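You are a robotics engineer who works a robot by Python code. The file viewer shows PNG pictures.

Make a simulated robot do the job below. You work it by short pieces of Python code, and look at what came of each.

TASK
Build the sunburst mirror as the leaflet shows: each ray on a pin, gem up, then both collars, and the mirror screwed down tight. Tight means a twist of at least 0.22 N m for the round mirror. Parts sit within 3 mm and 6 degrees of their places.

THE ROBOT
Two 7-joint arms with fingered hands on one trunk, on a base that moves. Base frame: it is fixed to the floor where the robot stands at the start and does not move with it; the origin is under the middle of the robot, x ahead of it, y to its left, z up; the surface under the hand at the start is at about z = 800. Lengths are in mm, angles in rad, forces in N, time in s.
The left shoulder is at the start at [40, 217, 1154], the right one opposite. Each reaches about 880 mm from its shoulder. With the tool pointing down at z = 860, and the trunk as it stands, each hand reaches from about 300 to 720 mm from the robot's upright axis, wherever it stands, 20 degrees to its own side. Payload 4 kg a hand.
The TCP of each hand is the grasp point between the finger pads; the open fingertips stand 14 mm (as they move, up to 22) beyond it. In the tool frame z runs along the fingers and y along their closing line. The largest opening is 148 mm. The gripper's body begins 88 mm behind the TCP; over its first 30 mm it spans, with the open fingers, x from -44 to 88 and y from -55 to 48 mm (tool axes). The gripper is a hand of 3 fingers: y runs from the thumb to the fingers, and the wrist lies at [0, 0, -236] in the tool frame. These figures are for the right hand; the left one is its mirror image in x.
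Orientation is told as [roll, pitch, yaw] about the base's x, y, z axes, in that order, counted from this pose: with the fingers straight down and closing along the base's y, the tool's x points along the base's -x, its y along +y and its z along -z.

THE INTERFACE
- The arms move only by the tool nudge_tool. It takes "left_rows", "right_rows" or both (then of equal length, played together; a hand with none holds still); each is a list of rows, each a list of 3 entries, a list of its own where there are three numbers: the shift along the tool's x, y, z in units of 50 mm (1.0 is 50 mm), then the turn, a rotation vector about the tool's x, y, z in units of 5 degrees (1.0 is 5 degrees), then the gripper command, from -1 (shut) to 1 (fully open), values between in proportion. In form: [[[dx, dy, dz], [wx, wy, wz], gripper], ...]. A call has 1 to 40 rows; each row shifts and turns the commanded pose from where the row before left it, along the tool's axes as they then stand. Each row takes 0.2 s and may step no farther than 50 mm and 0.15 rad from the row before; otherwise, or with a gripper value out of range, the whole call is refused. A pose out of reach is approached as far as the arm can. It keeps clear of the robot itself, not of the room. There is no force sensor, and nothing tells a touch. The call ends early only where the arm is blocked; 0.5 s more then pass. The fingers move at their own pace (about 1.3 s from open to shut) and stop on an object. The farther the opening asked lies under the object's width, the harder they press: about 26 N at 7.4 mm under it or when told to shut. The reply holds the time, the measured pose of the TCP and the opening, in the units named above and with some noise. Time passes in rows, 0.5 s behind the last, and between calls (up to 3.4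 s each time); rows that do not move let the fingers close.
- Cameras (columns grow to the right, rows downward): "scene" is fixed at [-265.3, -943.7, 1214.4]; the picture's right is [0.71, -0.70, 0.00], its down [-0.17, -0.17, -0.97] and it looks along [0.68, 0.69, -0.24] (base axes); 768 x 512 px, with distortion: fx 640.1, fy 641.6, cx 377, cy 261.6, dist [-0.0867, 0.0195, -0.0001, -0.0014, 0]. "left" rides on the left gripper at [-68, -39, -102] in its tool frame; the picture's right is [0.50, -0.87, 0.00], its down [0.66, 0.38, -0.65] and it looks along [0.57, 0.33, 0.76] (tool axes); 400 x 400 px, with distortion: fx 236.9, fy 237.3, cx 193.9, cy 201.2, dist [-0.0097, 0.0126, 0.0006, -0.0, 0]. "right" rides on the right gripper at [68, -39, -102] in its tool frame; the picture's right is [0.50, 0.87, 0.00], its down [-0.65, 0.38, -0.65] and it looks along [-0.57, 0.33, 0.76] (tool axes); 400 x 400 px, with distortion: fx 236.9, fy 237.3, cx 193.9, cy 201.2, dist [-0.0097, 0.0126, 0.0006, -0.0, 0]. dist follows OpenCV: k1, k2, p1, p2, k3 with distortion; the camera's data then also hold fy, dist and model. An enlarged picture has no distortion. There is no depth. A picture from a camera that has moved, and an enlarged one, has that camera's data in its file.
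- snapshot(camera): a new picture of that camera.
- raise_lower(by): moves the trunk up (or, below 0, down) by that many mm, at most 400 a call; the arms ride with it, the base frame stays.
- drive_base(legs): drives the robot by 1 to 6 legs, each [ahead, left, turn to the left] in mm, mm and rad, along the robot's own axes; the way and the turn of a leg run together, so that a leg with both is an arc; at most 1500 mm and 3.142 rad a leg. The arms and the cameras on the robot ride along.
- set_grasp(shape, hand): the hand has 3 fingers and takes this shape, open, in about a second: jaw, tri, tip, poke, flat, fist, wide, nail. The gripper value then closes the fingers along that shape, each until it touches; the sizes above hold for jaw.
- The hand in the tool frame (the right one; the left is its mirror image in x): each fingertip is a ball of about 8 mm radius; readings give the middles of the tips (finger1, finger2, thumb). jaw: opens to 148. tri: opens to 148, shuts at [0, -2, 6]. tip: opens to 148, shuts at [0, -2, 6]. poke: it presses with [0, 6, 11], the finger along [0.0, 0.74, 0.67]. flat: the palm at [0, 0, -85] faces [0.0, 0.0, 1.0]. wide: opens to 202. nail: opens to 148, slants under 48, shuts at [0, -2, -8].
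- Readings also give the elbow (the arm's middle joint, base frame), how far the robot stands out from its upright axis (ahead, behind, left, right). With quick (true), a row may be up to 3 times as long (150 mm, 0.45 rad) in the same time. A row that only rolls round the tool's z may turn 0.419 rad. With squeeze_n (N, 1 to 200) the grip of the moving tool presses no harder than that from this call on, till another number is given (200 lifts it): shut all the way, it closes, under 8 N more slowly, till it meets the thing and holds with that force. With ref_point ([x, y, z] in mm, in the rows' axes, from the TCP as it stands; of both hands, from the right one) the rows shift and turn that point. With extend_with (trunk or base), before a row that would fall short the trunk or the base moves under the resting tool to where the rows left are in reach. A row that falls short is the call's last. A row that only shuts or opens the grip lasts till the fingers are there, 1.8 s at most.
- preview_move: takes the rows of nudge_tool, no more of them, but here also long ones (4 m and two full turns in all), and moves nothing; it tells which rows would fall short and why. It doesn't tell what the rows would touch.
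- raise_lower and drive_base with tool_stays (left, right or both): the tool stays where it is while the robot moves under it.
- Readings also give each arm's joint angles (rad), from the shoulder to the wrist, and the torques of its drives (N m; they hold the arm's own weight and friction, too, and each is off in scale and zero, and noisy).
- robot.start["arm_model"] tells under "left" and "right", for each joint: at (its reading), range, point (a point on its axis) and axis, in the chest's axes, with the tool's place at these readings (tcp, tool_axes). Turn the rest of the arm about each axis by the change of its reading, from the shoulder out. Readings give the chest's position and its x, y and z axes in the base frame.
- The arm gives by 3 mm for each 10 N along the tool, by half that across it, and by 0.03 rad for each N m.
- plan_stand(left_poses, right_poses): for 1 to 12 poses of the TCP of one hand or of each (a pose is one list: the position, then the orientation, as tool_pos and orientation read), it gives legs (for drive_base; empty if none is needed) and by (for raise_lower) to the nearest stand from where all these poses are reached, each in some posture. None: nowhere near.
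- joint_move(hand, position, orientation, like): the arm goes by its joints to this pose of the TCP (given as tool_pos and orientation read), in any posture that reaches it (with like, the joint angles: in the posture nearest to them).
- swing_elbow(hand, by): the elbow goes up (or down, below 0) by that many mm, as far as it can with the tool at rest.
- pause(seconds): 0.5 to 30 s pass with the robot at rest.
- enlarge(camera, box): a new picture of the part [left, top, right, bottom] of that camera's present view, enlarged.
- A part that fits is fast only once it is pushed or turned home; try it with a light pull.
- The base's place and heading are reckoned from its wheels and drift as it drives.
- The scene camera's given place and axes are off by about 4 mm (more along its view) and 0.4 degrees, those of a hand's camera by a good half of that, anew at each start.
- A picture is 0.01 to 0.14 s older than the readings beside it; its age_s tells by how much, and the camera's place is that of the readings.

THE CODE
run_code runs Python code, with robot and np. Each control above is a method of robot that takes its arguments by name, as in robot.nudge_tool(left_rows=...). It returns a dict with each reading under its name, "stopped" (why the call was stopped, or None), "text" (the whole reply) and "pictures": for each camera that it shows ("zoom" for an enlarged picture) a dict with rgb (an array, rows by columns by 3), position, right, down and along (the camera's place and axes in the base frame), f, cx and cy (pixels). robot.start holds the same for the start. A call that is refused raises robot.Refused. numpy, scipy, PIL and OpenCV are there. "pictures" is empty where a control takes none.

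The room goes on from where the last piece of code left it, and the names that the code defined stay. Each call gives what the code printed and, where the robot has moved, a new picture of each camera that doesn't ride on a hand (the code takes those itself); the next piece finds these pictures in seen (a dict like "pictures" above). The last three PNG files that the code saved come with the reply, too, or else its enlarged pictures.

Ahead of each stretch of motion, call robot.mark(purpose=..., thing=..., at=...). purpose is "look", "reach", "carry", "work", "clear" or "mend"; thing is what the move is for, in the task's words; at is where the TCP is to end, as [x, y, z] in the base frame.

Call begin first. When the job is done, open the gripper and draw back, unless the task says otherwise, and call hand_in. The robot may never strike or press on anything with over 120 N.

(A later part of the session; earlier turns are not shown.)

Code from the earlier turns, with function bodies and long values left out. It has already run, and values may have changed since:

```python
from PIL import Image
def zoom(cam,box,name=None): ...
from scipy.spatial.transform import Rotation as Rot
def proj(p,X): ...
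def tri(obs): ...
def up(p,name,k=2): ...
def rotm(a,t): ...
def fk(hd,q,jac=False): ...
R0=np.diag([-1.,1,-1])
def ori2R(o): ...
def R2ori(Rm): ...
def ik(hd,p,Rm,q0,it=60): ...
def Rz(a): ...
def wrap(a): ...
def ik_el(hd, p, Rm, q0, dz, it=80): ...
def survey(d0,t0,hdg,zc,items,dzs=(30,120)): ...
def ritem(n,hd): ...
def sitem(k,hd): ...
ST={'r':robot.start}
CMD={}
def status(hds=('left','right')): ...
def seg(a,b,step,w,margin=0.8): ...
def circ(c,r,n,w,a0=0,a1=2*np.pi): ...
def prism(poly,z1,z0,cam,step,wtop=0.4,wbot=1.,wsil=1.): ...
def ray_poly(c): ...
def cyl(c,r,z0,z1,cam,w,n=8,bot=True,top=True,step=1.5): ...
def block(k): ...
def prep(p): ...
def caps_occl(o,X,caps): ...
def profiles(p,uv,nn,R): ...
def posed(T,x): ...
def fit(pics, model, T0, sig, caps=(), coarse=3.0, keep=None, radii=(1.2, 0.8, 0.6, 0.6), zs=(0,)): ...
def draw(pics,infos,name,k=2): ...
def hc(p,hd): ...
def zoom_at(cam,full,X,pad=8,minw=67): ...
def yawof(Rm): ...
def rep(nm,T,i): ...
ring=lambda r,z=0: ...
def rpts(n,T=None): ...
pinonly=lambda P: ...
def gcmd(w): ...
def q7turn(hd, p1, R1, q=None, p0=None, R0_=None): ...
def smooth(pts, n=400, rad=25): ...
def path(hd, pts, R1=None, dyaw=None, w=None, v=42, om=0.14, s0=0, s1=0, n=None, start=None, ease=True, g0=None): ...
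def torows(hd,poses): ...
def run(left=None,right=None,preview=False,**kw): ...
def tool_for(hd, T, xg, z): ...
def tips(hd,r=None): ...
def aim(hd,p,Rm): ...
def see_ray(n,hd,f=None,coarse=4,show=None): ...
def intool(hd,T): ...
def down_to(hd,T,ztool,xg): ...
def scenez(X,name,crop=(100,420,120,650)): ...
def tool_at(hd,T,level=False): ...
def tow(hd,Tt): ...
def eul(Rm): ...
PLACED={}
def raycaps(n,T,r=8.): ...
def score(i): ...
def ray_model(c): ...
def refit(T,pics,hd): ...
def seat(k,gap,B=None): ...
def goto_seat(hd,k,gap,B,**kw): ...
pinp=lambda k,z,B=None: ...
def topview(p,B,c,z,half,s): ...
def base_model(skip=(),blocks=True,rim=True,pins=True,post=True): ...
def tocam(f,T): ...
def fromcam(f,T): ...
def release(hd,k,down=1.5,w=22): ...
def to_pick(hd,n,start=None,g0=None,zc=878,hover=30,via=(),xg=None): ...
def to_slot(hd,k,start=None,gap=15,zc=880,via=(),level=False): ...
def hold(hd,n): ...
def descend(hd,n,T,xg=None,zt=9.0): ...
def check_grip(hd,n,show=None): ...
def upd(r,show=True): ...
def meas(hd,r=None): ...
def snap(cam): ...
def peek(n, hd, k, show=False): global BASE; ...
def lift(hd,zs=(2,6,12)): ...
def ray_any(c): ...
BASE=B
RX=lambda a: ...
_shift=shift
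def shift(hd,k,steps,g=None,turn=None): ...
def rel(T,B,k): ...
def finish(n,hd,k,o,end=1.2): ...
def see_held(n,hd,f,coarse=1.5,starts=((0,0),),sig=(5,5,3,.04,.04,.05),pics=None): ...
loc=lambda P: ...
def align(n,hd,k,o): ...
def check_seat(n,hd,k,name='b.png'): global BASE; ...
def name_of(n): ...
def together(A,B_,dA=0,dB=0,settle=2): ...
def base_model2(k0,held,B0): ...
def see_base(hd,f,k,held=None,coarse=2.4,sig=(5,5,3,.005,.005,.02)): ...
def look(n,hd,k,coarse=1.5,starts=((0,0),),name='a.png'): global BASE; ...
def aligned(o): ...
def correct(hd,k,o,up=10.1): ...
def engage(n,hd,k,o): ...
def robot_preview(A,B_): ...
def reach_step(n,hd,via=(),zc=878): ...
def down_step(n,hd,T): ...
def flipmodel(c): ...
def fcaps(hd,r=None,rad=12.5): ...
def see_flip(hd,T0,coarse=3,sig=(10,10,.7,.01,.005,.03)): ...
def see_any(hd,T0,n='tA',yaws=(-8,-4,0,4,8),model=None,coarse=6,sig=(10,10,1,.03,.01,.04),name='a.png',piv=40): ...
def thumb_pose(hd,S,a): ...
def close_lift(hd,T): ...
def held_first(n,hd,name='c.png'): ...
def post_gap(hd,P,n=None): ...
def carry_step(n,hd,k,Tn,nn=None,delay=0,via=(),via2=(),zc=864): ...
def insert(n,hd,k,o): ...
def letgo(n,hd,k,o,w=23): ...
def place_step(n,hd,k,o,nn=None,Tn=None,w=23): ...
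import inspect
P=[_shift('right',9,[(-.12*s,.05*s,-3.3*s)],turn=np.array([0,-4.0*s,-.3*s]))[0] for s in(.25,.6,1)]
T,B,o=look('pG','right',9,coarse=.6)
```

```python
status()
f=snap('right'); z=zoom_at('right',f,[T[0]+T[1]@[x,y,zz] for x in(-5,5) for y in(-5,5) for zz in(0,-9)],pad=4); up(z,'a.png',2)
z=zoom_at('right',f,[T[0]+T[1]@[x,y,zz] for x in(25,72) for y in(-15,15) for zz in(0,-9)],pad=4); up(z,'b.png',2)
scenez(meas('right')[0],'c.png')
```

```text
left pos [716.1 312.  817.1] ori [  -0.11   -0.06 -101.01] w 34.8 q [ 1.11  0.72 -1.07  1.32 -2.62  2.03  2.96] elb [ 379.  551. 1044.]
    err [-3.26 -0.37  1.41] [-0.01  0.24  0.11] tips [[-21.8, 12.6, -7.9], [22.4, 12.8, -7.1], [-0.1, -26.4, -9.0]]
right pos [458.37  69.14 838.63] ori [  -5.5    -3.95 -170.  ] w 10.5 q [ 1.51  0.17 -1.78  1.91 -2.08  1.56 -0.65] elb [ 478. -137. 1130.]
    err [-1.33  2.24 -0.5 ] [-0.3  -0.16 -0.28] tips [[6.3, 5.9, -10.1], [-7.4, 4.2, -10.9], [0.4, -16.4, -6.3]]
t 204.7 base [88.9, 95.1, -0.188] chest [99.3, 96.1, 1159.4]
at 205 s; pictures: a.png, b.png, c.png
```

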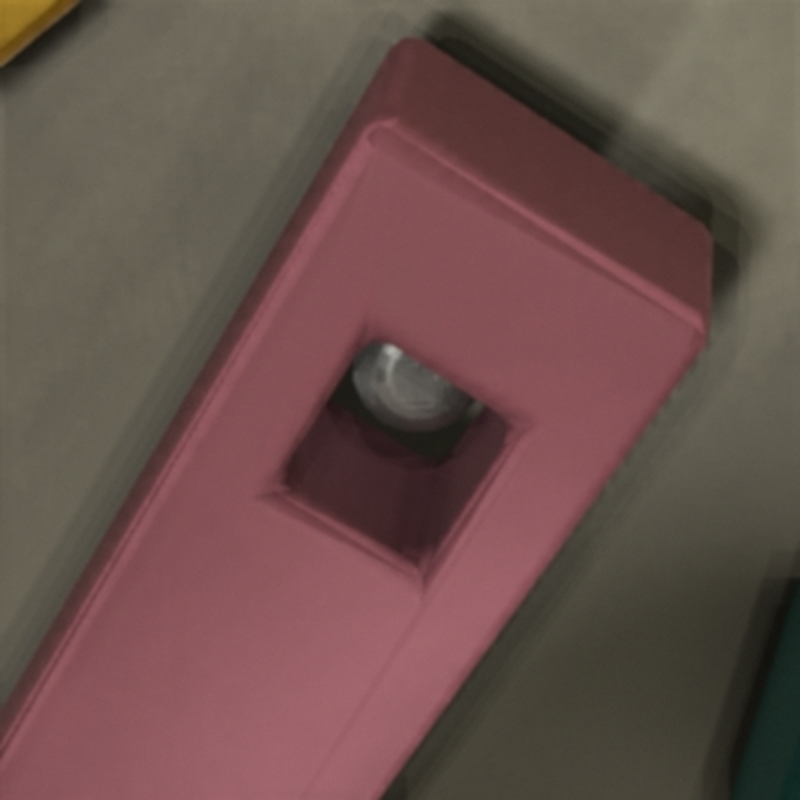

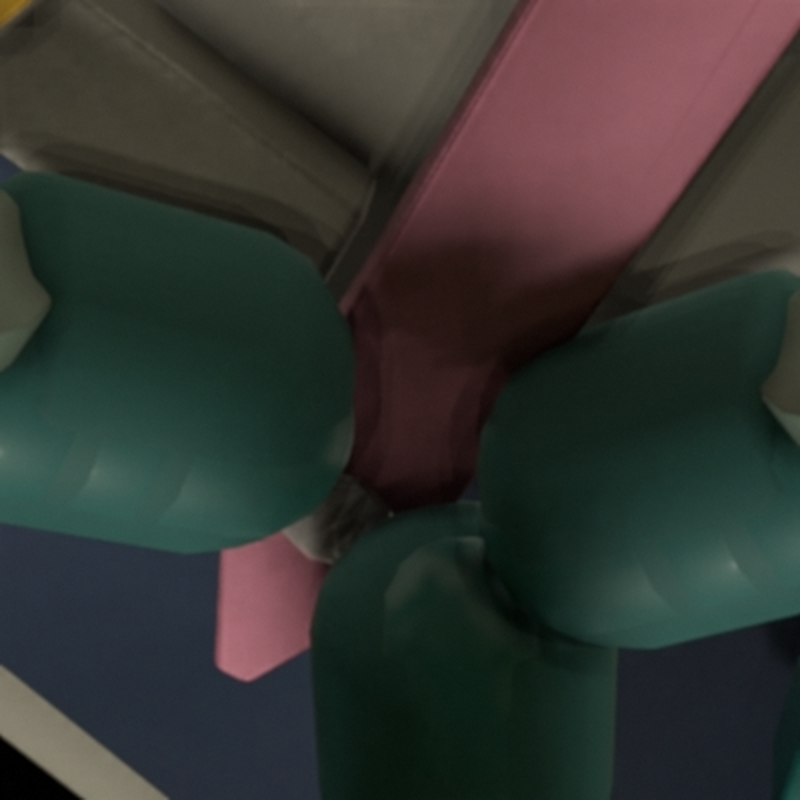

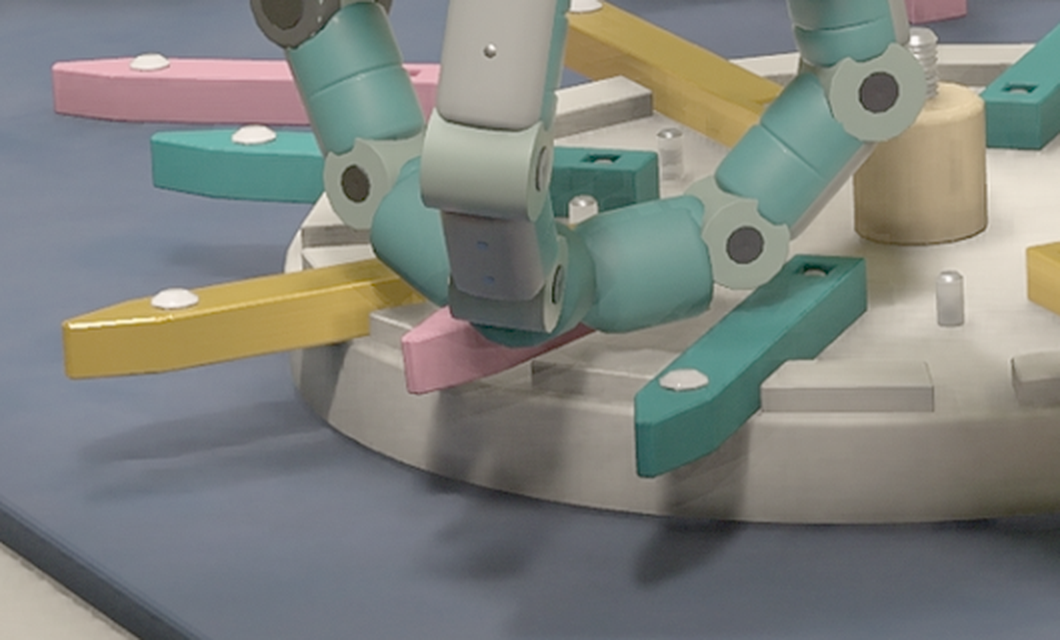

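```python
f=snap('right'); up(f,'b.png',2)
```

```text
at 205 s; pictures: b.png
```

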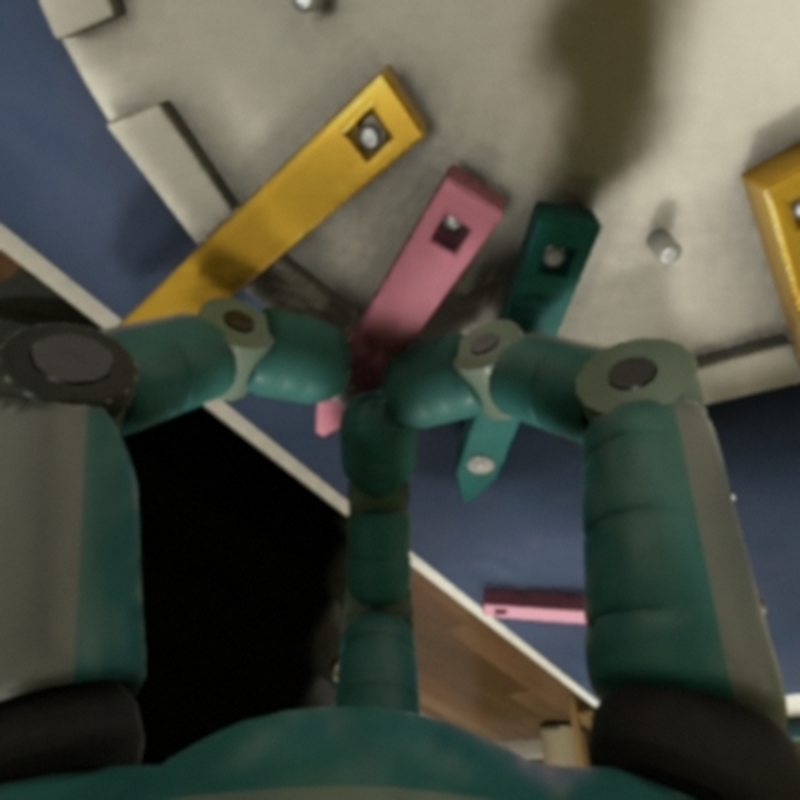

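```python
zs=scenez(meas('right')[0],'c.png')
cv=lambda u,v:(u/2+120,v/2+100)
pt=lambda kk,r,z:BASE[0]+Rz(yawof(BASE[1]))@[r*np.cos(kk*np.pi/8),r*np.sin(kk*np.pi/8),z]
ref=[(pt(11,60,8.7),cv(950,273)),(pt(10,60,9),cv(815,266)),(pt(10,127.5,10),cv(684,379)),(pt(8,142.5,10),cv(175,298))]
off=np.array([np.array(uv)-proj(zs,X[None])[0] for X,uv in ref]); print(off); off=off.mean(0)
p,Rm=meas('right'); tp=np.array(ST['r']['right_fingertips'][0]); u=np.array([np.cos(np.pi/6),np.sin(np.pi/6),0]); nrm=np.array([u[1],-u[0],0])
for uvh,uvs in(((484/2,343/2),cv(745,244)),((632/2,373/2),cv(877,91))):
    def rs(x):
        c=u*x[0]+[0,0,x[1]]+nrm*x[3]
        return np.r_[proj(f,(p+Rm@(c+nrm*x[2]))[None])[0]-uvh,(proj(zs,(p+Rm@(c-nrm*x[2]))[None])[0]+off-uvs)*.5,x[3]*.3]
    import scipy.optimize as so
    s=so.least_squares(rs,[30,-15,9,0]); c=u*s.x[0]+[0,0,s.x[1]]+nrm*s.x[3]; W=p+Rm@c; Rs=Rz(yawof(BASE[1])+10*np.pi/8)
    print(s.x,s.fun,'in teal slot axes',Rs.T@(W-BASE[0]))
print('tips',[(Rs.T@(p+Rm@np.array(t)-BASE[0])).round(1) for t in ST['r']['right_fingertips']])
```

```text
[[ 9.38 -0.54]
 [ 9.61 -3.52]
 [ 8.94 -2.17]
 [10.   -3.29]]
[ 29.14 -13.83   8.08  -2.84] [ 0.07 -0.11 -0.19 -0.1  -0.85] in teal slot axes [82.19 -7.27 22.03]
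[ 50.71 -40.04   7.99  -1.77] [ 0.04 -0.05 -0.13 -0.04 -0.53] in teal slot axes [67.91 12.34 45.81]
tips [array([ 93.8, -24.8,  20.6]), array([105.7, -31.7,  22.5]), array([ 90.3, -47.9,  19.3])]
at 205 s; pictures: c.png
```

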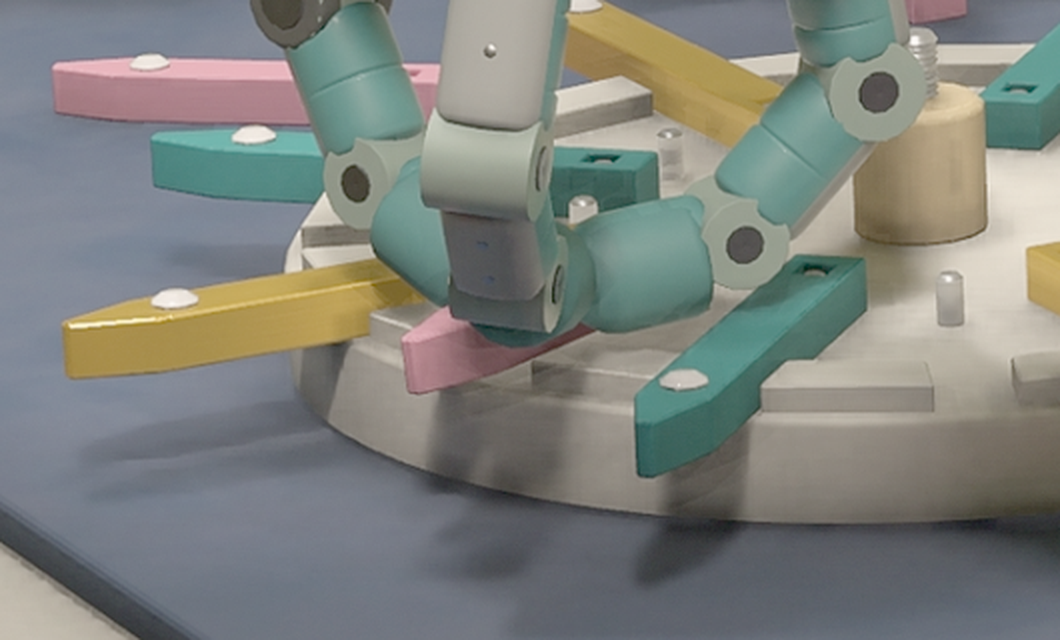

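```python
run(right=shift('right',9,[(0,0,-.6),(0,0,-1.6),(0,0,-2.8),(0,0,-3.4),(0,0,-3.4)],turn=(-1.5,0,-.7)))
T,B,o=look('pG','right',9,coarse=1.2); T,B,o=look('pG','right',9,coarse=.6)
```

```text
held pG score 3.90 mad 0.073 in tool [42.29 -7.93 -5.75] ypr [-168.68    0.18    5.81]
base [558.82  93.57 828.59] ypr [-11.56  -0.01  -0.12] n 260 mad 0.124 score 3.57
   REL rad 0.14 lat 0.42 up 4.12 slat 0.70 sup 3.95 yaw 0.38 pitch 0.22 roll 5.70
held pG score 3.85 mad 0.083 in tool [42.22 -7.67 -5.04] ypr [-168.84   -0.3     5.6 ]
base [558.83  93.55 828.6 ] ypr [-11.57   0.    -0.1 ] n 273 mad 0.122 score 3.57
   REL rad 0.34 lat 0.54 up 3.36 slat 0.72 sup 3.56 yaw 0.23 pitch -0.26 roll 5.50
at 206 s; pictures: scene, a.png
```

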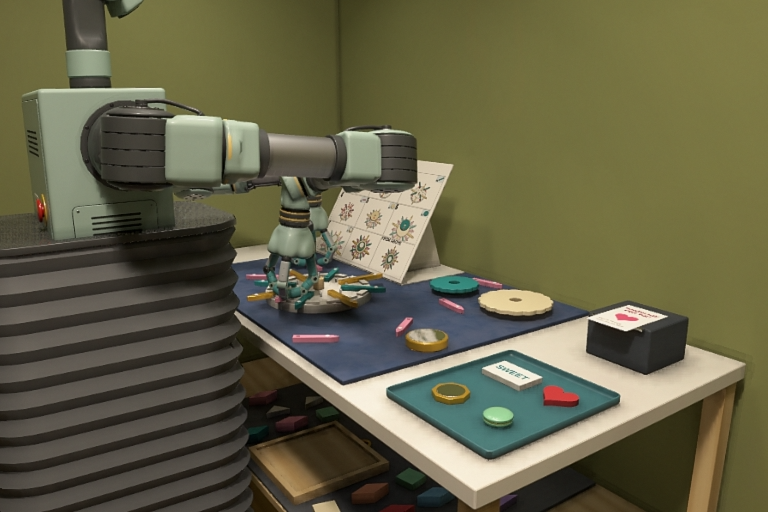

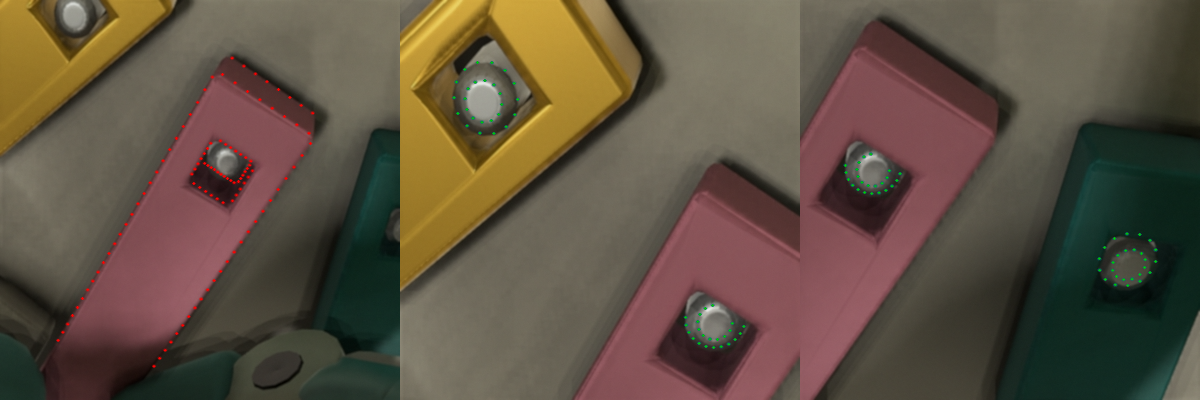

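```python
run(right=shift('right',9,[(-.1,-.45,0),(-.15,-.6,-.5),(-.15,-.6,-1.1),(-.15,-.6,-1.1)]))
T,B,o=look('pG','right',9,coarse=1.2); T,B,o=look('pG','right',9,coarse=.6)
```

```text
held pG score 4.06 mad 0.055 in tool [42.06 -7.62 -6.32] ypr [-169.01    1.67    1.84]
base [559.44  93.01 829.21] ypr [-11.6   -0.05  -0.11] n 268 mad 0.119 score 3.75
   REL rad 0.24 lat -0.46 up 3.32 slat -0.40 sup 2.06 yaw 0.08 pitch 1.67 roll 1.72
held pG score 4.12 mad 0.053 in tool [42.09 -7.62 -6.4 ] ypr [-169.02    1.74    1.57]
base [559.43  93.02 829.14] ypr [-11.59  -0.02  -0.11] n 268 mad 0.121 score 3.69
   REL rad 0.19 lat -0.48 up 3.44 slat -0.43 sup 2.12 yaw 0.07 pitch 1.76 roll 1.46
at 207 s; pictures: scene, a.png
```

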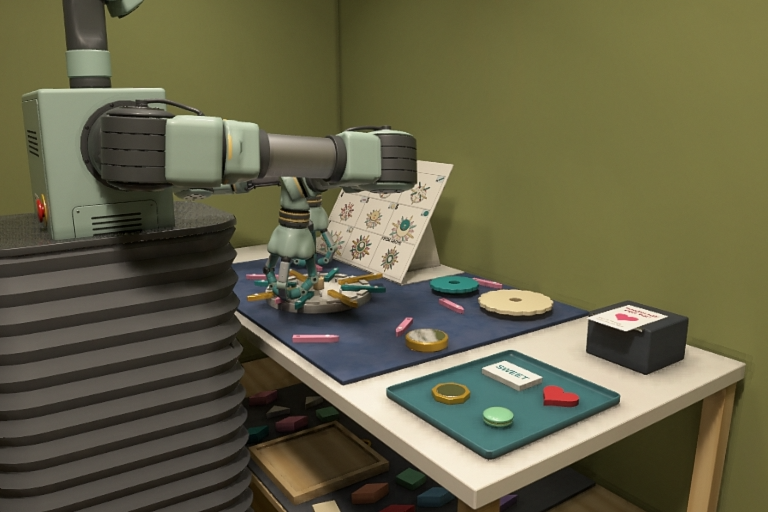

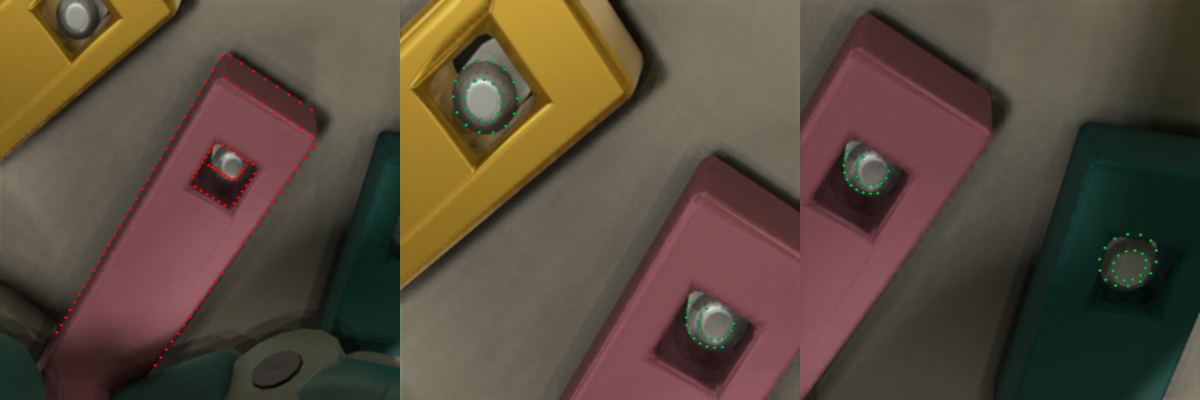

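```python
o=letgo('pG','right',9,o,21); Tn=check_grip('left','pA',show='c.png'); print(PLACED)
```

```text
base [559.55  94.06 829.6 ] ypr [-11.47  -0.08  -0.06] n 296 mad 0.124 score 3.77
   REL rad 0.22 lat -0.15 up 0.26 slat -0.39 sup 0.63 yaw -0.32 pitch -0.49 roll 0.60
pA pos [701.85 268.79 819.  ] yaw 78.86 dx [-0.7  -1.15  0.1 ] [-0.03  0.08 -0.05] n 210 210 mad 0.033 sd [0.1  0.06 0.26] [0.15 0.16 0.09]
   in tool [-45.36  -4.76  -2.22] yaw off -0.0
{4: 'yB', 0: 'yD', 8: 'yA', 12: 'yC', 6: 'tB', 10: 'tD', 14: 'tC', 2: 'tA', 9: 'pG'}
at 209 s; pictures: scene, b.png, c.png
```

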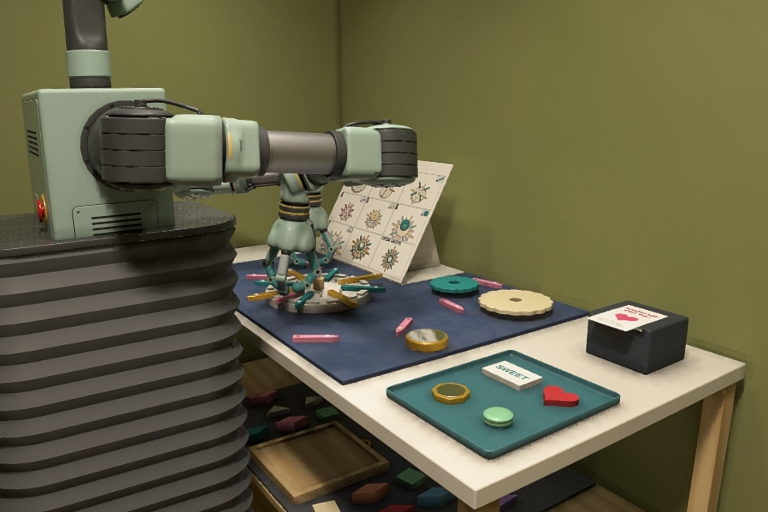

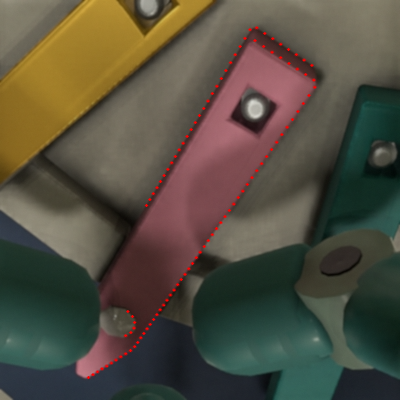

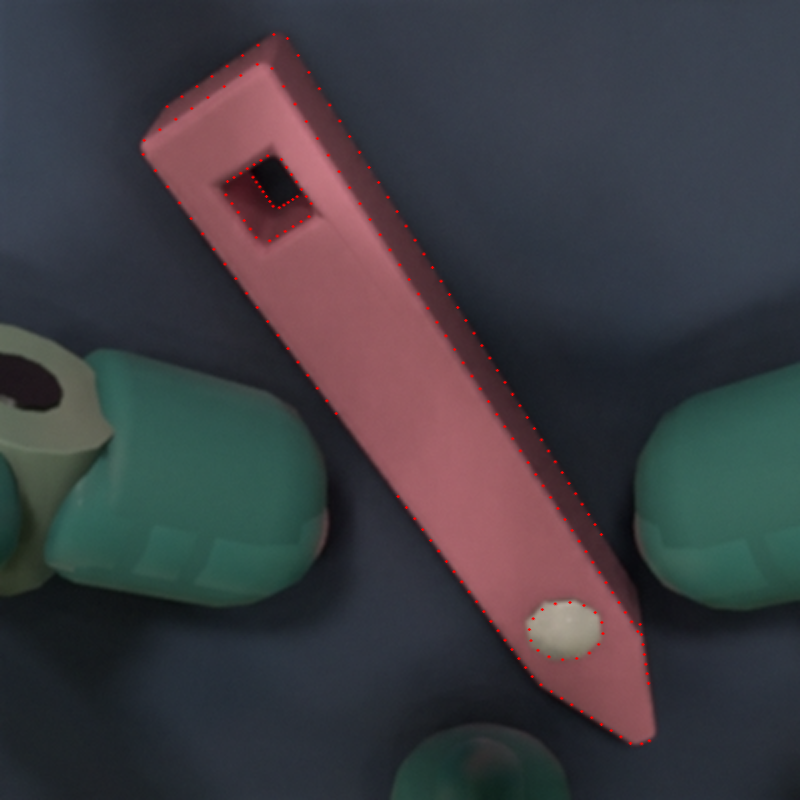

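```python
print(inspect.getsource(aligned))
def look2(n,hd,k):
    import io,contextlib
    with contextlib.redirect_stdout(io.StringIO()): look(n,hd,k,coarse=1.2)
    return look(n,hd,k,coarse=.6)
def insert(n,hd,k,o):
    o=align(n,hd,k,o); lev=0
    for it in range(7):
        if o['up']<4.8 and o['sup']<3.1: return o
        assert max(abs(o['rad']),abs(o['lat']))<2.2 and abs(o['slat'])<2.2 and abs(o['pitch'])<7.5 and abs(o['roll'])<10,'odd state'
        yw=-o['yaw']*(abs(o['yaw'])>.3)
        if o['up']>7.4:
            g=.65 if it==0 else .8; r_,l_=-g*o['rad'],-g*o['lat']
            pt=0 if it==0 else -max(min(o['pitch']*.8,4.5-lev),0); lev-=pt
            dz=min(o['up'],o['sup'])-5.8 if it==0 else o['sup']-5.6-43*np.radians(pt); dz=max(dz,0)
            P=[_shift(hd,k,[(r_,l_,-dz*s)],turn=np.array([0,pt*s,yw]))[0] for s in(.1,.35,.7,1,1)]
        else:
            r_=-.5*o['rad']; l_=-.6*(o['lat']+2*o['slat'])/3; dz=min(o['sup']-1.9,4.5) if it<3 or o['sup']>4.6 else min(o['sup']-1.9,1.5)
            if o['sup']<4.7 and abs(o['slat'])>.5: dz=min(dz,1.3); l_=-.8*o['slat']; yw=0
            assert dz>0,'hole end stuck'
            P=[_shift(hd,k,[(r_,l_,-dz*s)],turn=np.array([0,0,yw*.7]))[0] for s in(.15,.5,.8,1,1)]
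        run(**{hd:P}); T,B,o=look2(n,hd,k)
    assert o['up']<4.8 and o['sup']<3.1,'not in'; return o
o,Tn=carry_step('pA','left',1,Tn,'pE')
```

```text
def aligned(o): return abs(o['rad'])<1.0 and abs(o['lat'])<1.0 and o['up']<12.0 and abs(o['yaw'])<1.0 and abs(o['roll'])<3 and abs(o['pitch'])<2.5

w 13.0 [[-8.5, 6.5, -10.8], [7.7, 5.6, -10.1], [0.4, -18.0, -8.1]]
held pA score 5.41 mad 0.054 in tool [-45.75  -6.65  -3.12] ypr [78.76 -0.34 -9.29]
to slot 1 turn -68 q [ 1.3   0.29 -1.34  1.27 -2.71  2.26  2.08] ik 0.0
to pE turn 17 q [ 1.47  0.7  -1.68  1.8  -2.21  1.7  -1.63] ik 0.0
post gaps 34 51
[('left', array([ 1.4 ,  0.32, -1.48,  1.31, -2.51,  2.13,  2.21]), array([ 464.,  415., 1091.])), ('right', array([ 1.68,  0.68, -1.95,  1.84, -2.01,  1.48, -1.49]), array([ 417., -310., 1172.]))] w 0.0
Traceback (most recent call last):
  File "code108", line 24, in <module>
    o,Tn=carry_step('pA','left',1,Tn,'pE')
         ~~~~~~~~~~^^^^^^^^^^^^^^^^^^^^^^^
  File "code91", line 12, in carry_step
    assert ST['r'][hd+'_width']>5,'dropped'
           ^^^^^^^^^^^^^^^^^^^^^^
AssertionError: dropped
at 215 s; pictures: scene, c.png
```

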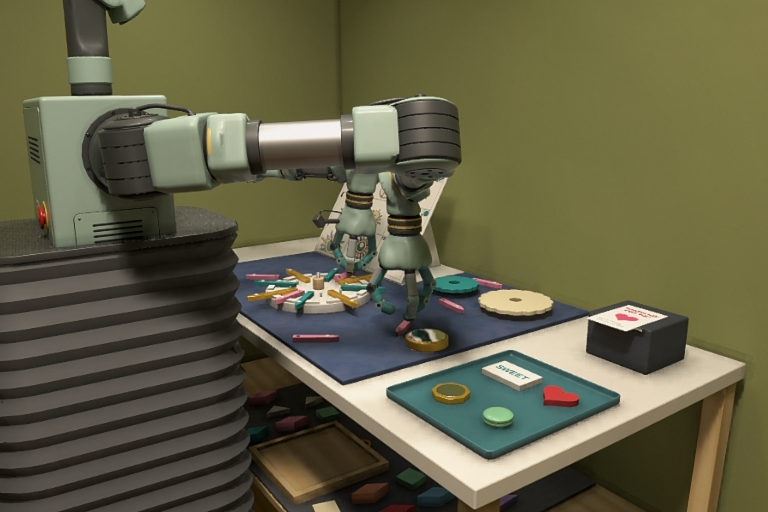

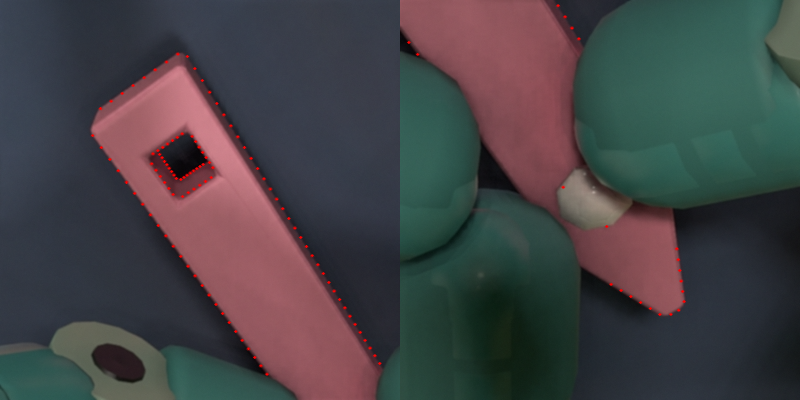

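```python
status(); fL=snap('left'); up(fL,'a.png',2)
zs=zoom('scene',(230,230,410,350)); im=np.asarray(zs['rgb']).astype(np.uint8); Image.fromarray((np.sqrt(im/255.)*255).astype(np.uint8)).resize((im.shape[1]*3//2,im.shape[0]*3//2),Image.LANCZOS).save('b.png')
fR=snap('right'); up(fR,'c.png',2)
```

```text
left pos [665.2 106.1 847.6] ori [  -9.11   -0.29 -168.45] w 0.0 q [ 1.4   0.32 -1.48  1.31 -2.51  2.13  2.21] elb [ 464.  415. 1091.]
    err [-4.78 -2.54  0.9 ] [-0.17 -0.18  0.39] tips [[-7.0, 3.6, -7.1], [7.1, 3.2, -6.8], [-0.1, -7.7, -7.5]]
right pos [ 530.8 -187.7  843.8] ori [   0.06    0.23 -153.84] w 35.2 q [ 1.68  0.68 -1.95  1.84 -2.01  1.48 -1.49] elb [ 417. -310. 1172.]
    err [-1.98 -0.15  1.43] [ 0.05 -0.23 -0.31] tips [[22.0, 13.0, -8.2], [-23.1, 12.4, -8.1], [0.2, -25.4, -7.8]]
t 215.3 base [88.9, 95.1, -0.188] chest [100.0, 94.1, 1150.8]
at 215 s; pictures: a.png, b.png, c.png
```

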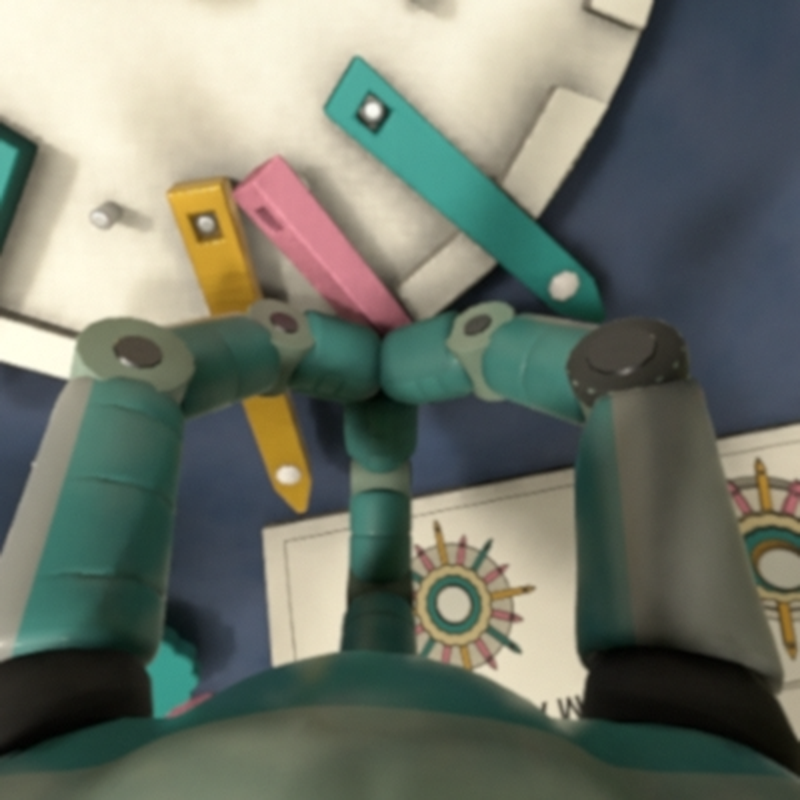

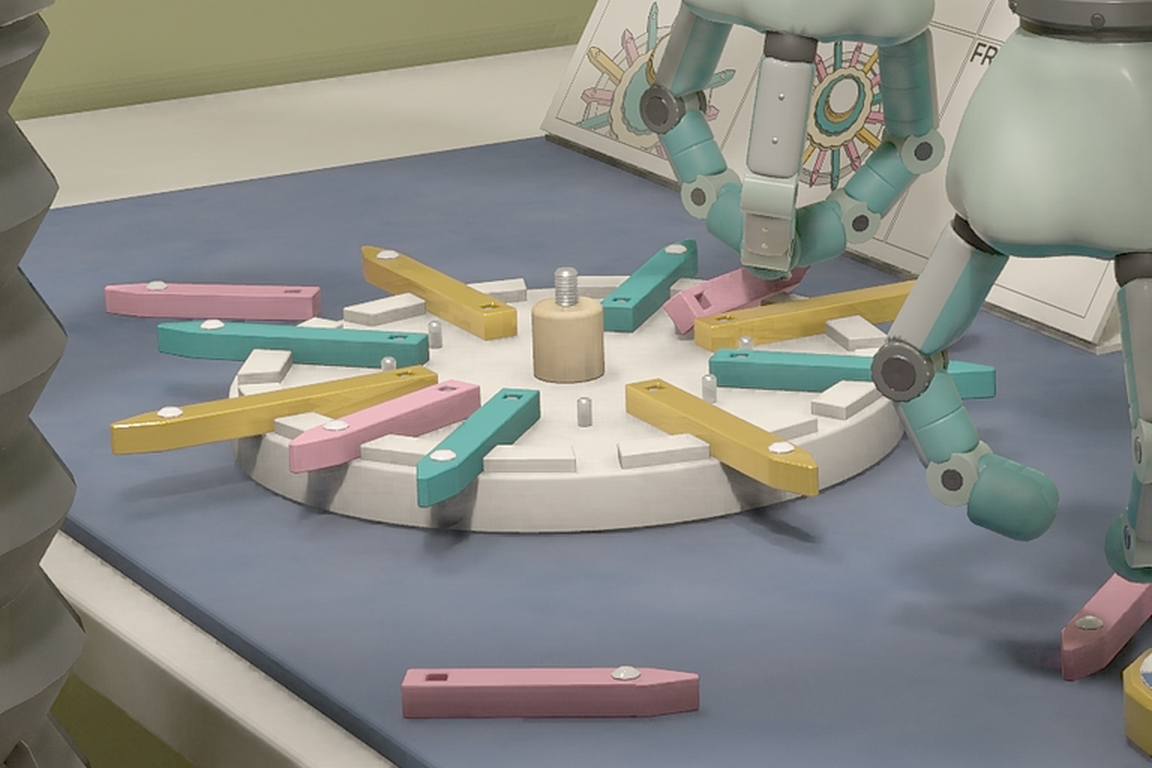

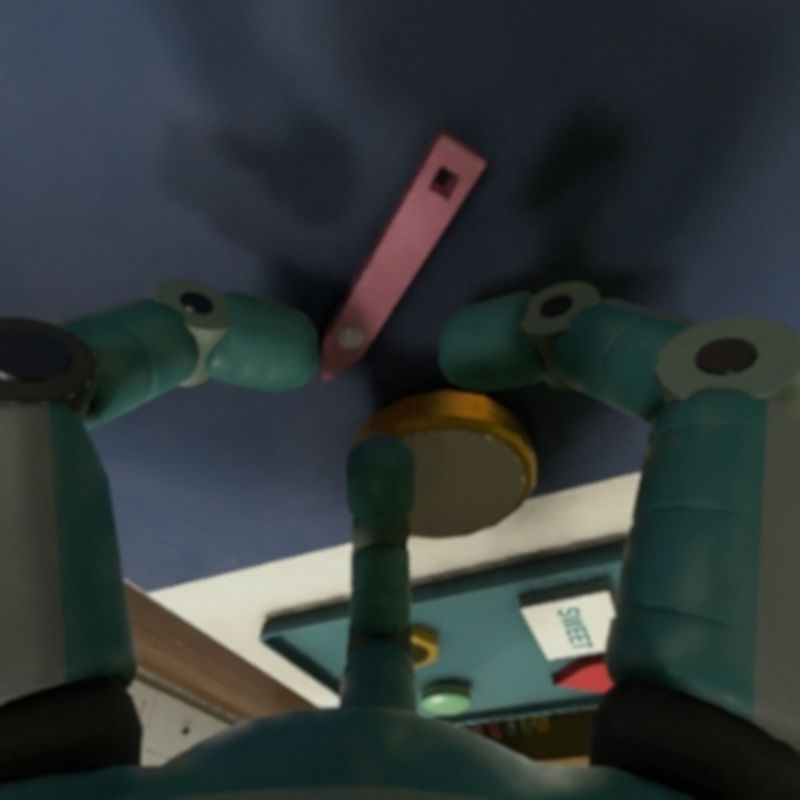

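```python
B,ib,zb=see_base('left',fL,1,None,coarse=4.2); BASE=B
z1=zoom_at('left',fL,rpts('pA',seat(1,3)),pad=14); up(z1,'a.png',2)
zs=scenez(seat(1,3)[0]+seat(1,3)[1]@[25,0,0],'b.png')
```

```text
base [556.93  94.45 828.37] ypr [-11.98  -0.14  -0.07] n 266 mad 0.128 score 3.10
at 215 s; pictures: a.png, b.png
```

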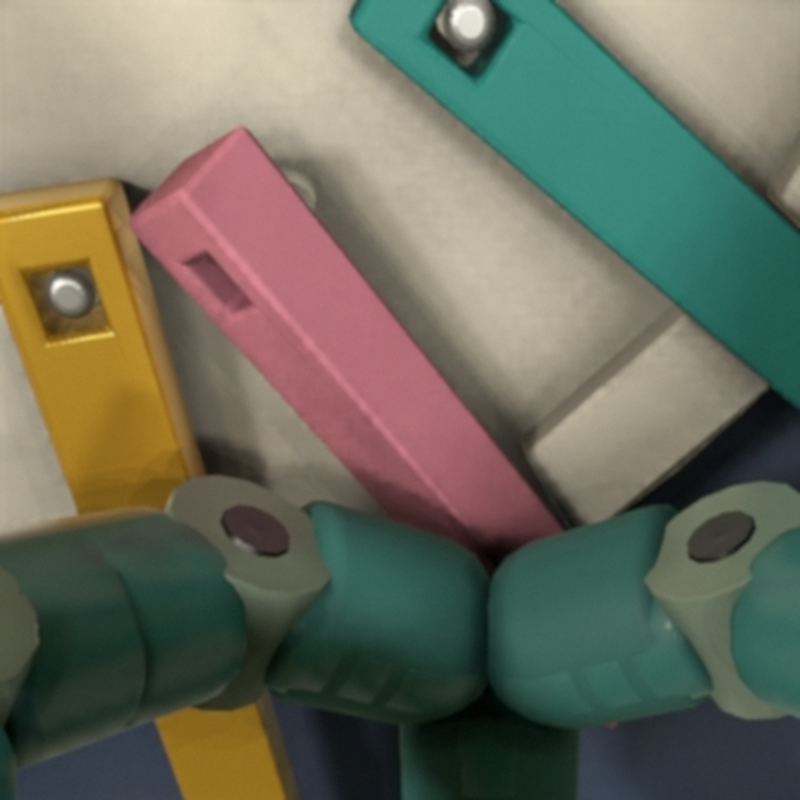

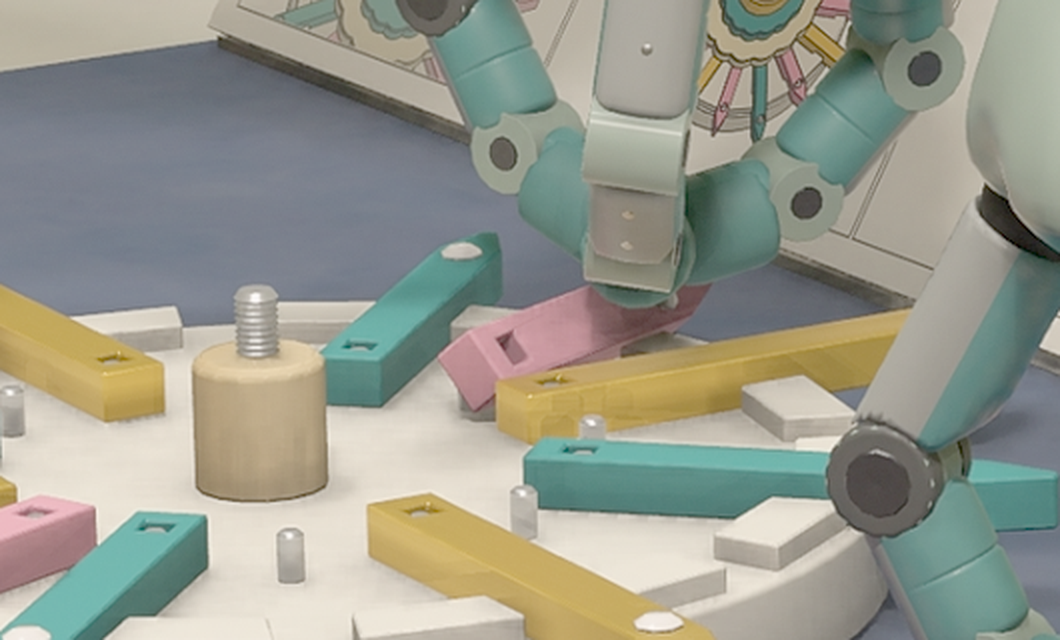

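```python
import scipy.optimize as so
pt=lambda kk,r,z:BASE[0]+Rz(yawof(BASE[1]))@[r*np.cos(kk*np.pi/8),r*np.sin(kk*np.pi/8),z]
ref=[(pt(15,60,8.7),cv(592,420)),(pt(0,60,9),cv(552,381)),(pt(2,60,9),cv(358,345)),(pt(2,127.5,10),cv(461,250)),(pt(13,60,8.7),cv(524,490)),(pt(0,0,36.5),cv(256,290))]
off=np.array([np.array(uv)-proj(zs,X[None])[0] for X,uv in ref]); print(off); offS=off.mean(0)
# picked corners: butt face corners and hole
obsH=[((-9,6.5,0),(183/2,192/2)),((-9,-6.5,0),(134/2,228/2)),((-9,6.5,-9),(243/2,128/2)),((0,0,0),(217/2,281/2))]
obsS=[((-9,6.5,0),cv(469,334)),((-9,-6.5,0),cv(499,380)),((-9,6.5,-9),cv(440,357)),((-9,-6.5,-9),cv(474,408)),((0,0,0),cv(510,347)),((52.5,0,1.5),cv(673,301))]
T0=seat(1,3); T0=(T0[0],T0[1]@RX(55))
def rs(x):
    t,Rm=posed(T0,x); r=[]
    for P,uv in obsH: r+=list(proj(z1,(t+Rm@P)[None])[0]-uv)
    for P,uv in obsS: r+=list((proj(zs,(t+Rm@P)[None])[0]+offS-uv)*1.5)
    return np.array(r)
s=so.least_squares(rs,np.zeros(6)); print(s.fun.round(1)); Tm=posed(T0,s.x); rel(Tm,BASE,1)
T,i=fit([z1],ray_any('p'),Tm,(1.5,1.5,1.,.05,.02,.02),coarse=.6,caps=fcaps('left'),radii=(1,.7,.5,.4)); print(score(i)); rel(T,BASE,1); draw([z1],[i],'a.png',2)
Rs=BASE[1]@Rz(np.pi/8); o0=BASE[0]+Rs@[60,0,0]
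for TT in(Tm,T):
  for x in(-9,0,36,43,50,57):
    print(x,[ (Rs.T@(TT[0]+TT[1]@[x,y,z]-o0))[1:].round(1).tolist() for y,z in((6.5,0),(-6.5,0),(-6.5,-9),(6.5,-9))])
p,Rm=meas('left'); print('tips',[(Rs.T@(p+Rm@np.array(t)-o0)).round(1) for t in ST['r']['left_fingertips']])
```

```text
[[12.39  2.97]
 [12.28  0.18]
 [11.48  0.12]
 [11.79 -0.28]
 [13.52  2.98]
 [12.58  3.33]]
[ 2.  -0.6 -4.8 -4.4  1.5 -1.2  2.7  2.1 -0.4 -5.1  5.3  3.7 -1.8 -2.4  0.7  2.7  3.3  0.9 -0.8 -0.8]
   REL rad 0.81 lat -2.37 up 6.25 slat 1.32 sup 3.00 yaw 4.94 pitch 4.33 roll 49.15
4.006526477959786
   REL rad 0.72 lat -2.57 up 6.01 slat 2.17 sup 4.14 yaw 6.34 pitch 2.49 roll 49.11
-9 [[-5.6, 17.7], [-14.2, 7.9], [-7.4, 2.0], [1.1, 11.8]]
0 [[-4.8, 17.0], [-13.4, 7.2], [-6.6, 1.3], [1.9, 11.1]]
36 [[-1.8, 14.3], [-10.3, 4.5], [-3.6, -1.4], [5.0, 8.4]]
43 [[-1.2, 13.8], [-9.7, 4.0], [-3.0, -1.9], [5.6, 7.9]]
50 [[-0.6, 13.2], [-9.1, 3.4], [-2.3, -2.4], [6.2, 7.4]]
57 [[0.0, 12.7], [-8.5, 2.9], [-1.7, -3.0], [6.8, 6.8]]
-9 [[-6.0, 17.2], [-14.6, 7.4], [-7.8, 1.5], [0.7, 11.3]]
0 [[-5.1, 16.8], [-13.6, 7.0], [-6.8, 1.1], [1.7, 10.9]]
36 [[-1.1, 15.2], [-9.6, 5.4], [-2.9, -0.5], [5.6, 9.4]]
43 [[-0.3, 14.9], [-8.8, 5.1], [-2.1, -0.8], [6.4, 9.0]]
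50 [[0.5, 14.6], [-8.0, 4.8], [-1.3, -1.1], [7.2, 8.7]]
57 [[1.2, 14.3], [-7.3, 4.5], [-0.5, -1.4], [8.0, 8.4]]
tips [array([ 41.8, -10.9,  25.4]), array([ 55.9, -10.2,  25. ]), array([48.5,  0.3, 27.6])]
at 215 s; pictures: a.png
```

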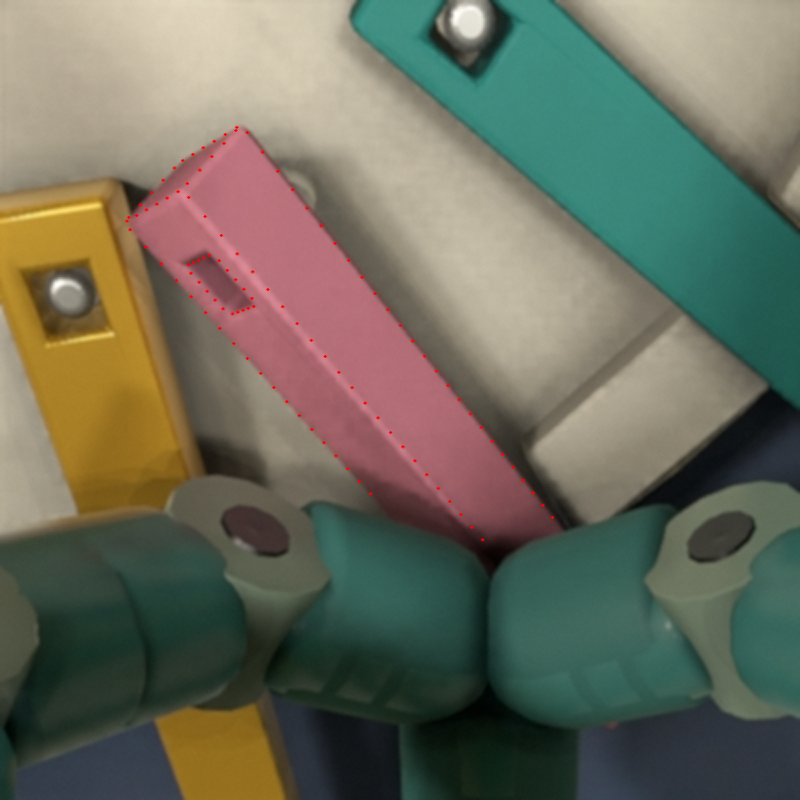

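```python
TP=T
def slotax(k): Rs=Rz(yawof(BASE[1])+k*np.pi/8); return Rs,BASE[0]+Rs@[60,0,0]
def tips_in(hd,k):
    Rs,o0=slotax(k); p,Rm=meas(hd); return np.array([Rs.T@(p+Rm@np.array(t)-o0) for t in ST['r'][hd+'_fingertips']])
Rs,o0=slotax(1)
Rt=Rs@Rot.from_euler('xy',[5,-5],degrees=True).as_matrix()@Rz(np.pi)@R0
f1=np.array([-21.8,12.6,-7.9]); pw=o0+Rs@[2,-18.5,27.0]-Rt@f1
print([ (Rs.T@(pw+Rt@np.array(t)-o0)).round(1) for t in([-21.8,12.6,-7.9],[22.4,12.8,-7.1],[0,-26.4,-9])], np.degrees(R2ori(Rt)))
pc,Rc=aim('left',pw,Rt); s=CMD['left'][0]
P=path('left',[s+[0,0,11],pc+[0,0,9],pc],Rc,w=35,v=12,s0=7,s1=4); print(len(P),post_gap('left',P))
robot.mark(purpose='mend',thing='pink ray',at=pw.tolist())
run(left=P+[P[-1]]*2)
def see_lean(hd,n,k,T0,name='a.png',rolls=(0,),sig=(2,2,1.5,.08,.03,.03),co=1.2):
    global BASE
    f=snap(hd); B0=BASE; B,ib,zb=see_base(hd,f,k,(n,T0),coarse=3); BASE=B
    Q=B[1]@B0[1].T; T0=(B[0]+Q@(T0[0]-B0[0]),Q@T0[1]); z=zoom_at(hd,f,rpts(n,T0),pad=12); best=None
    for ro in rolls:
        c=T0[0]+T0[1]@[0,-2.85,-9]; R_=T0[1]@RX(ro); Ta=(c-R_@[0,-2.85,-9],R_)
        T,i=fit([z],ray_any(n[0]),Ta,sig,coarse=co,caps=fcaps(hd),radii=(1,.7,.5,.4))
        if best is None or score(i)>best[0]: best=(score(i),T,i)
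    sc,T,i=best; print('score %.2f'%sc); o=rel(T,B,k); draw([z],[i],name,2); print('tips',tips_in(hd,k).round(1).tolist()); return T,o
TP,o=see_lean('left','pA',1,TP); zs=scenez(seat(1,3)[0]+seat(1,3)[1]@[25,0,0],'b.png')
```

```text
[array([  2. , -18.5,  27. ]), array([ 46.1, -18.6,  30. ]), array([23.3, 20.3, 33.4])] [  -5.      5.   -169.48]
6 36.10002863619344
base [557.82  94.45 829.45] ypr [-12.06   0.34  -0.17] n 152 mad 0.083 score 3.09
score 3.63
   REL rad 0.26 lat -1.87 up 7.57 slat 2.60 sup 5.71 yaw 5.97 pitch 2.48 roll 48.30
tips [[3.5, -18.6, 27.6], [47.1, -17.7, 32.1], [24.7, 20.1, 32.7]]
at 217 s; pictures: scene, a.png, b.png
```

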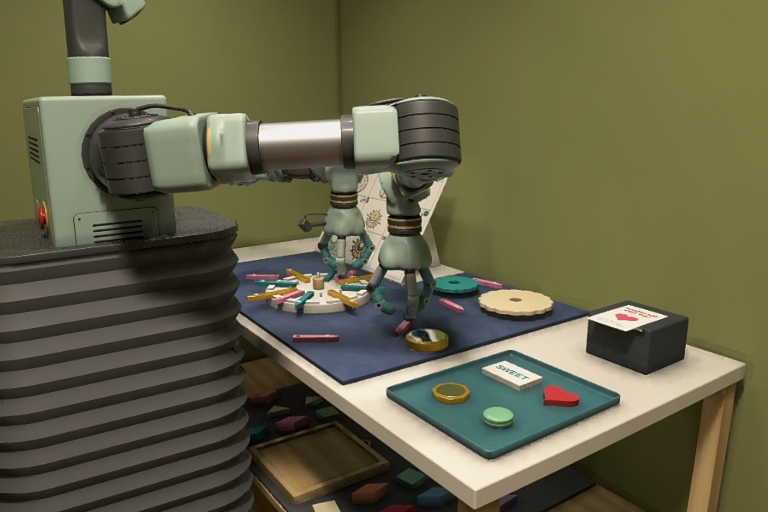

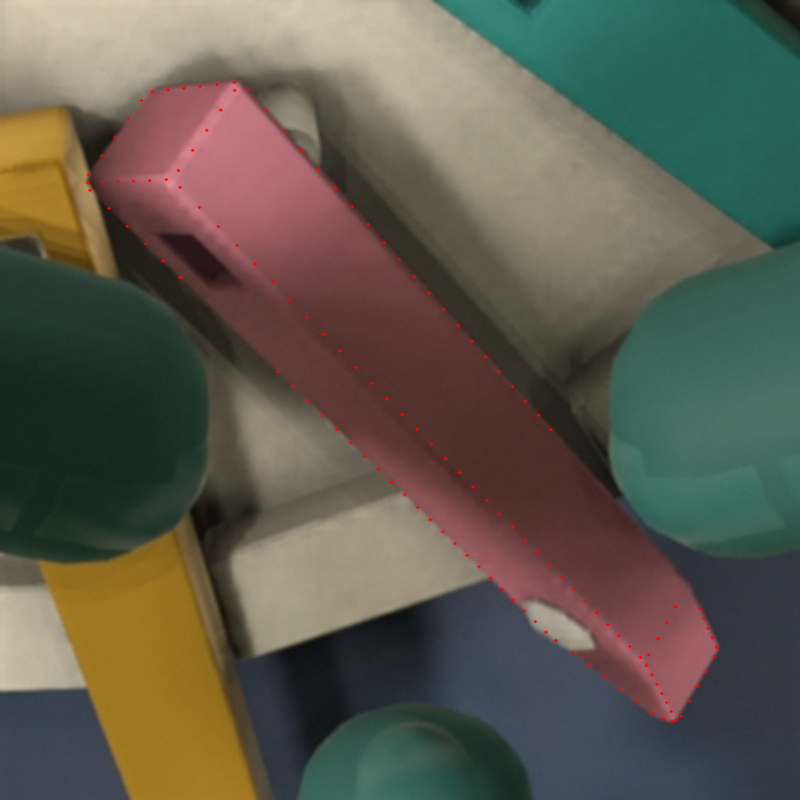

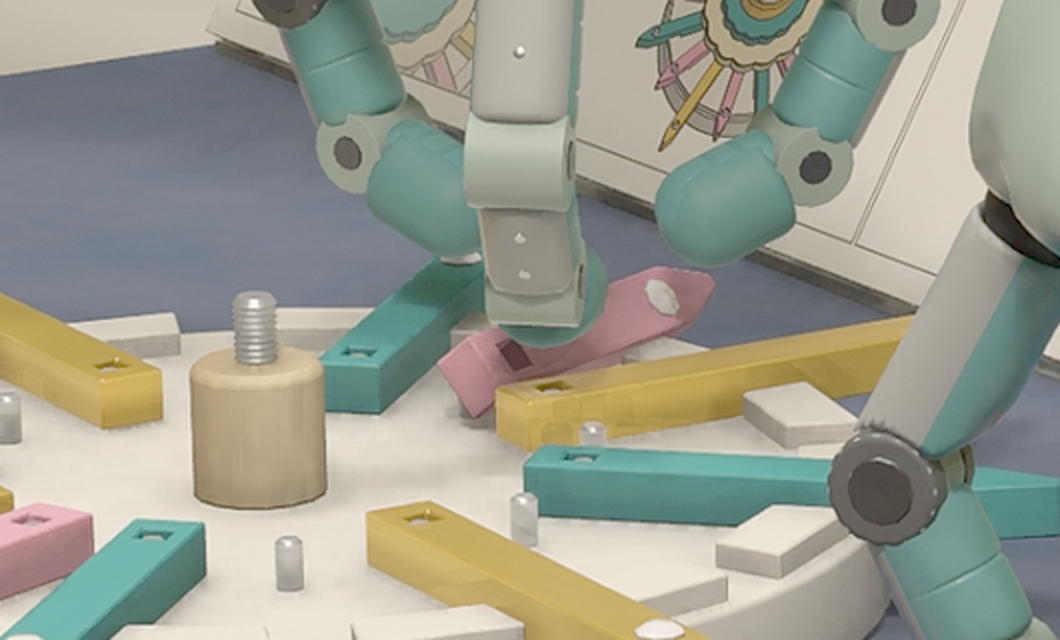

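```python
f=snap('left'); z=zoom_at('left',f,rpts('pA',TP),pad=12)
ref=[(pt(15,60,8.7),cv(593,426)),(pt(0,60,9),cv(553,388)),(pt(2,60,9),cv(357,352)),(pt(13,60,8.7),cv(524,497)),(pt(0,0,36.5),cv(255,297))]
off=np.array([np.array(uv)-proj(zs,X[None])[0] for X,uv in ref]); print(off); offS=off.mean(0)
Rs,o0=slotax(1)
for uh,rh,us,rs_ in(((70/2,422/2),139/2,cv(549,290),57/2),((748/2,420/2),138/2,cv(712,212),55/2)):
    X,e=tri([(z,uh),(zs,np.array(us)-offS)]); print((Rs.T@(X-o0)).round(1),e,'R',rh*np.linalg.norm(X-z['position'])/z['f'],rs_*np.linalg.norm(X-zs['position'])/zs['f'])
print(tips_in('left',1))
```

```text
[[10.93  5.86]
 [10.88  3.63]
 [ 9.6   3.66]
 [11.89  6.27]
 [11.15  7.22]]
[ -0.6 -19.8  27.1] [0.36, 0.36] R 10.362023219898726 10.448097162208594
[60.   9.6 13.5] [19.33, 19.33] R 13.668675722983949 10.561986563479804
[[  3.51 -18.59  27.62]
 [ 47.09 -17.71  32.11]
 [ 24.69  20.1   32.73]]
at 217 s; pictures: 1035_zoom.png
```

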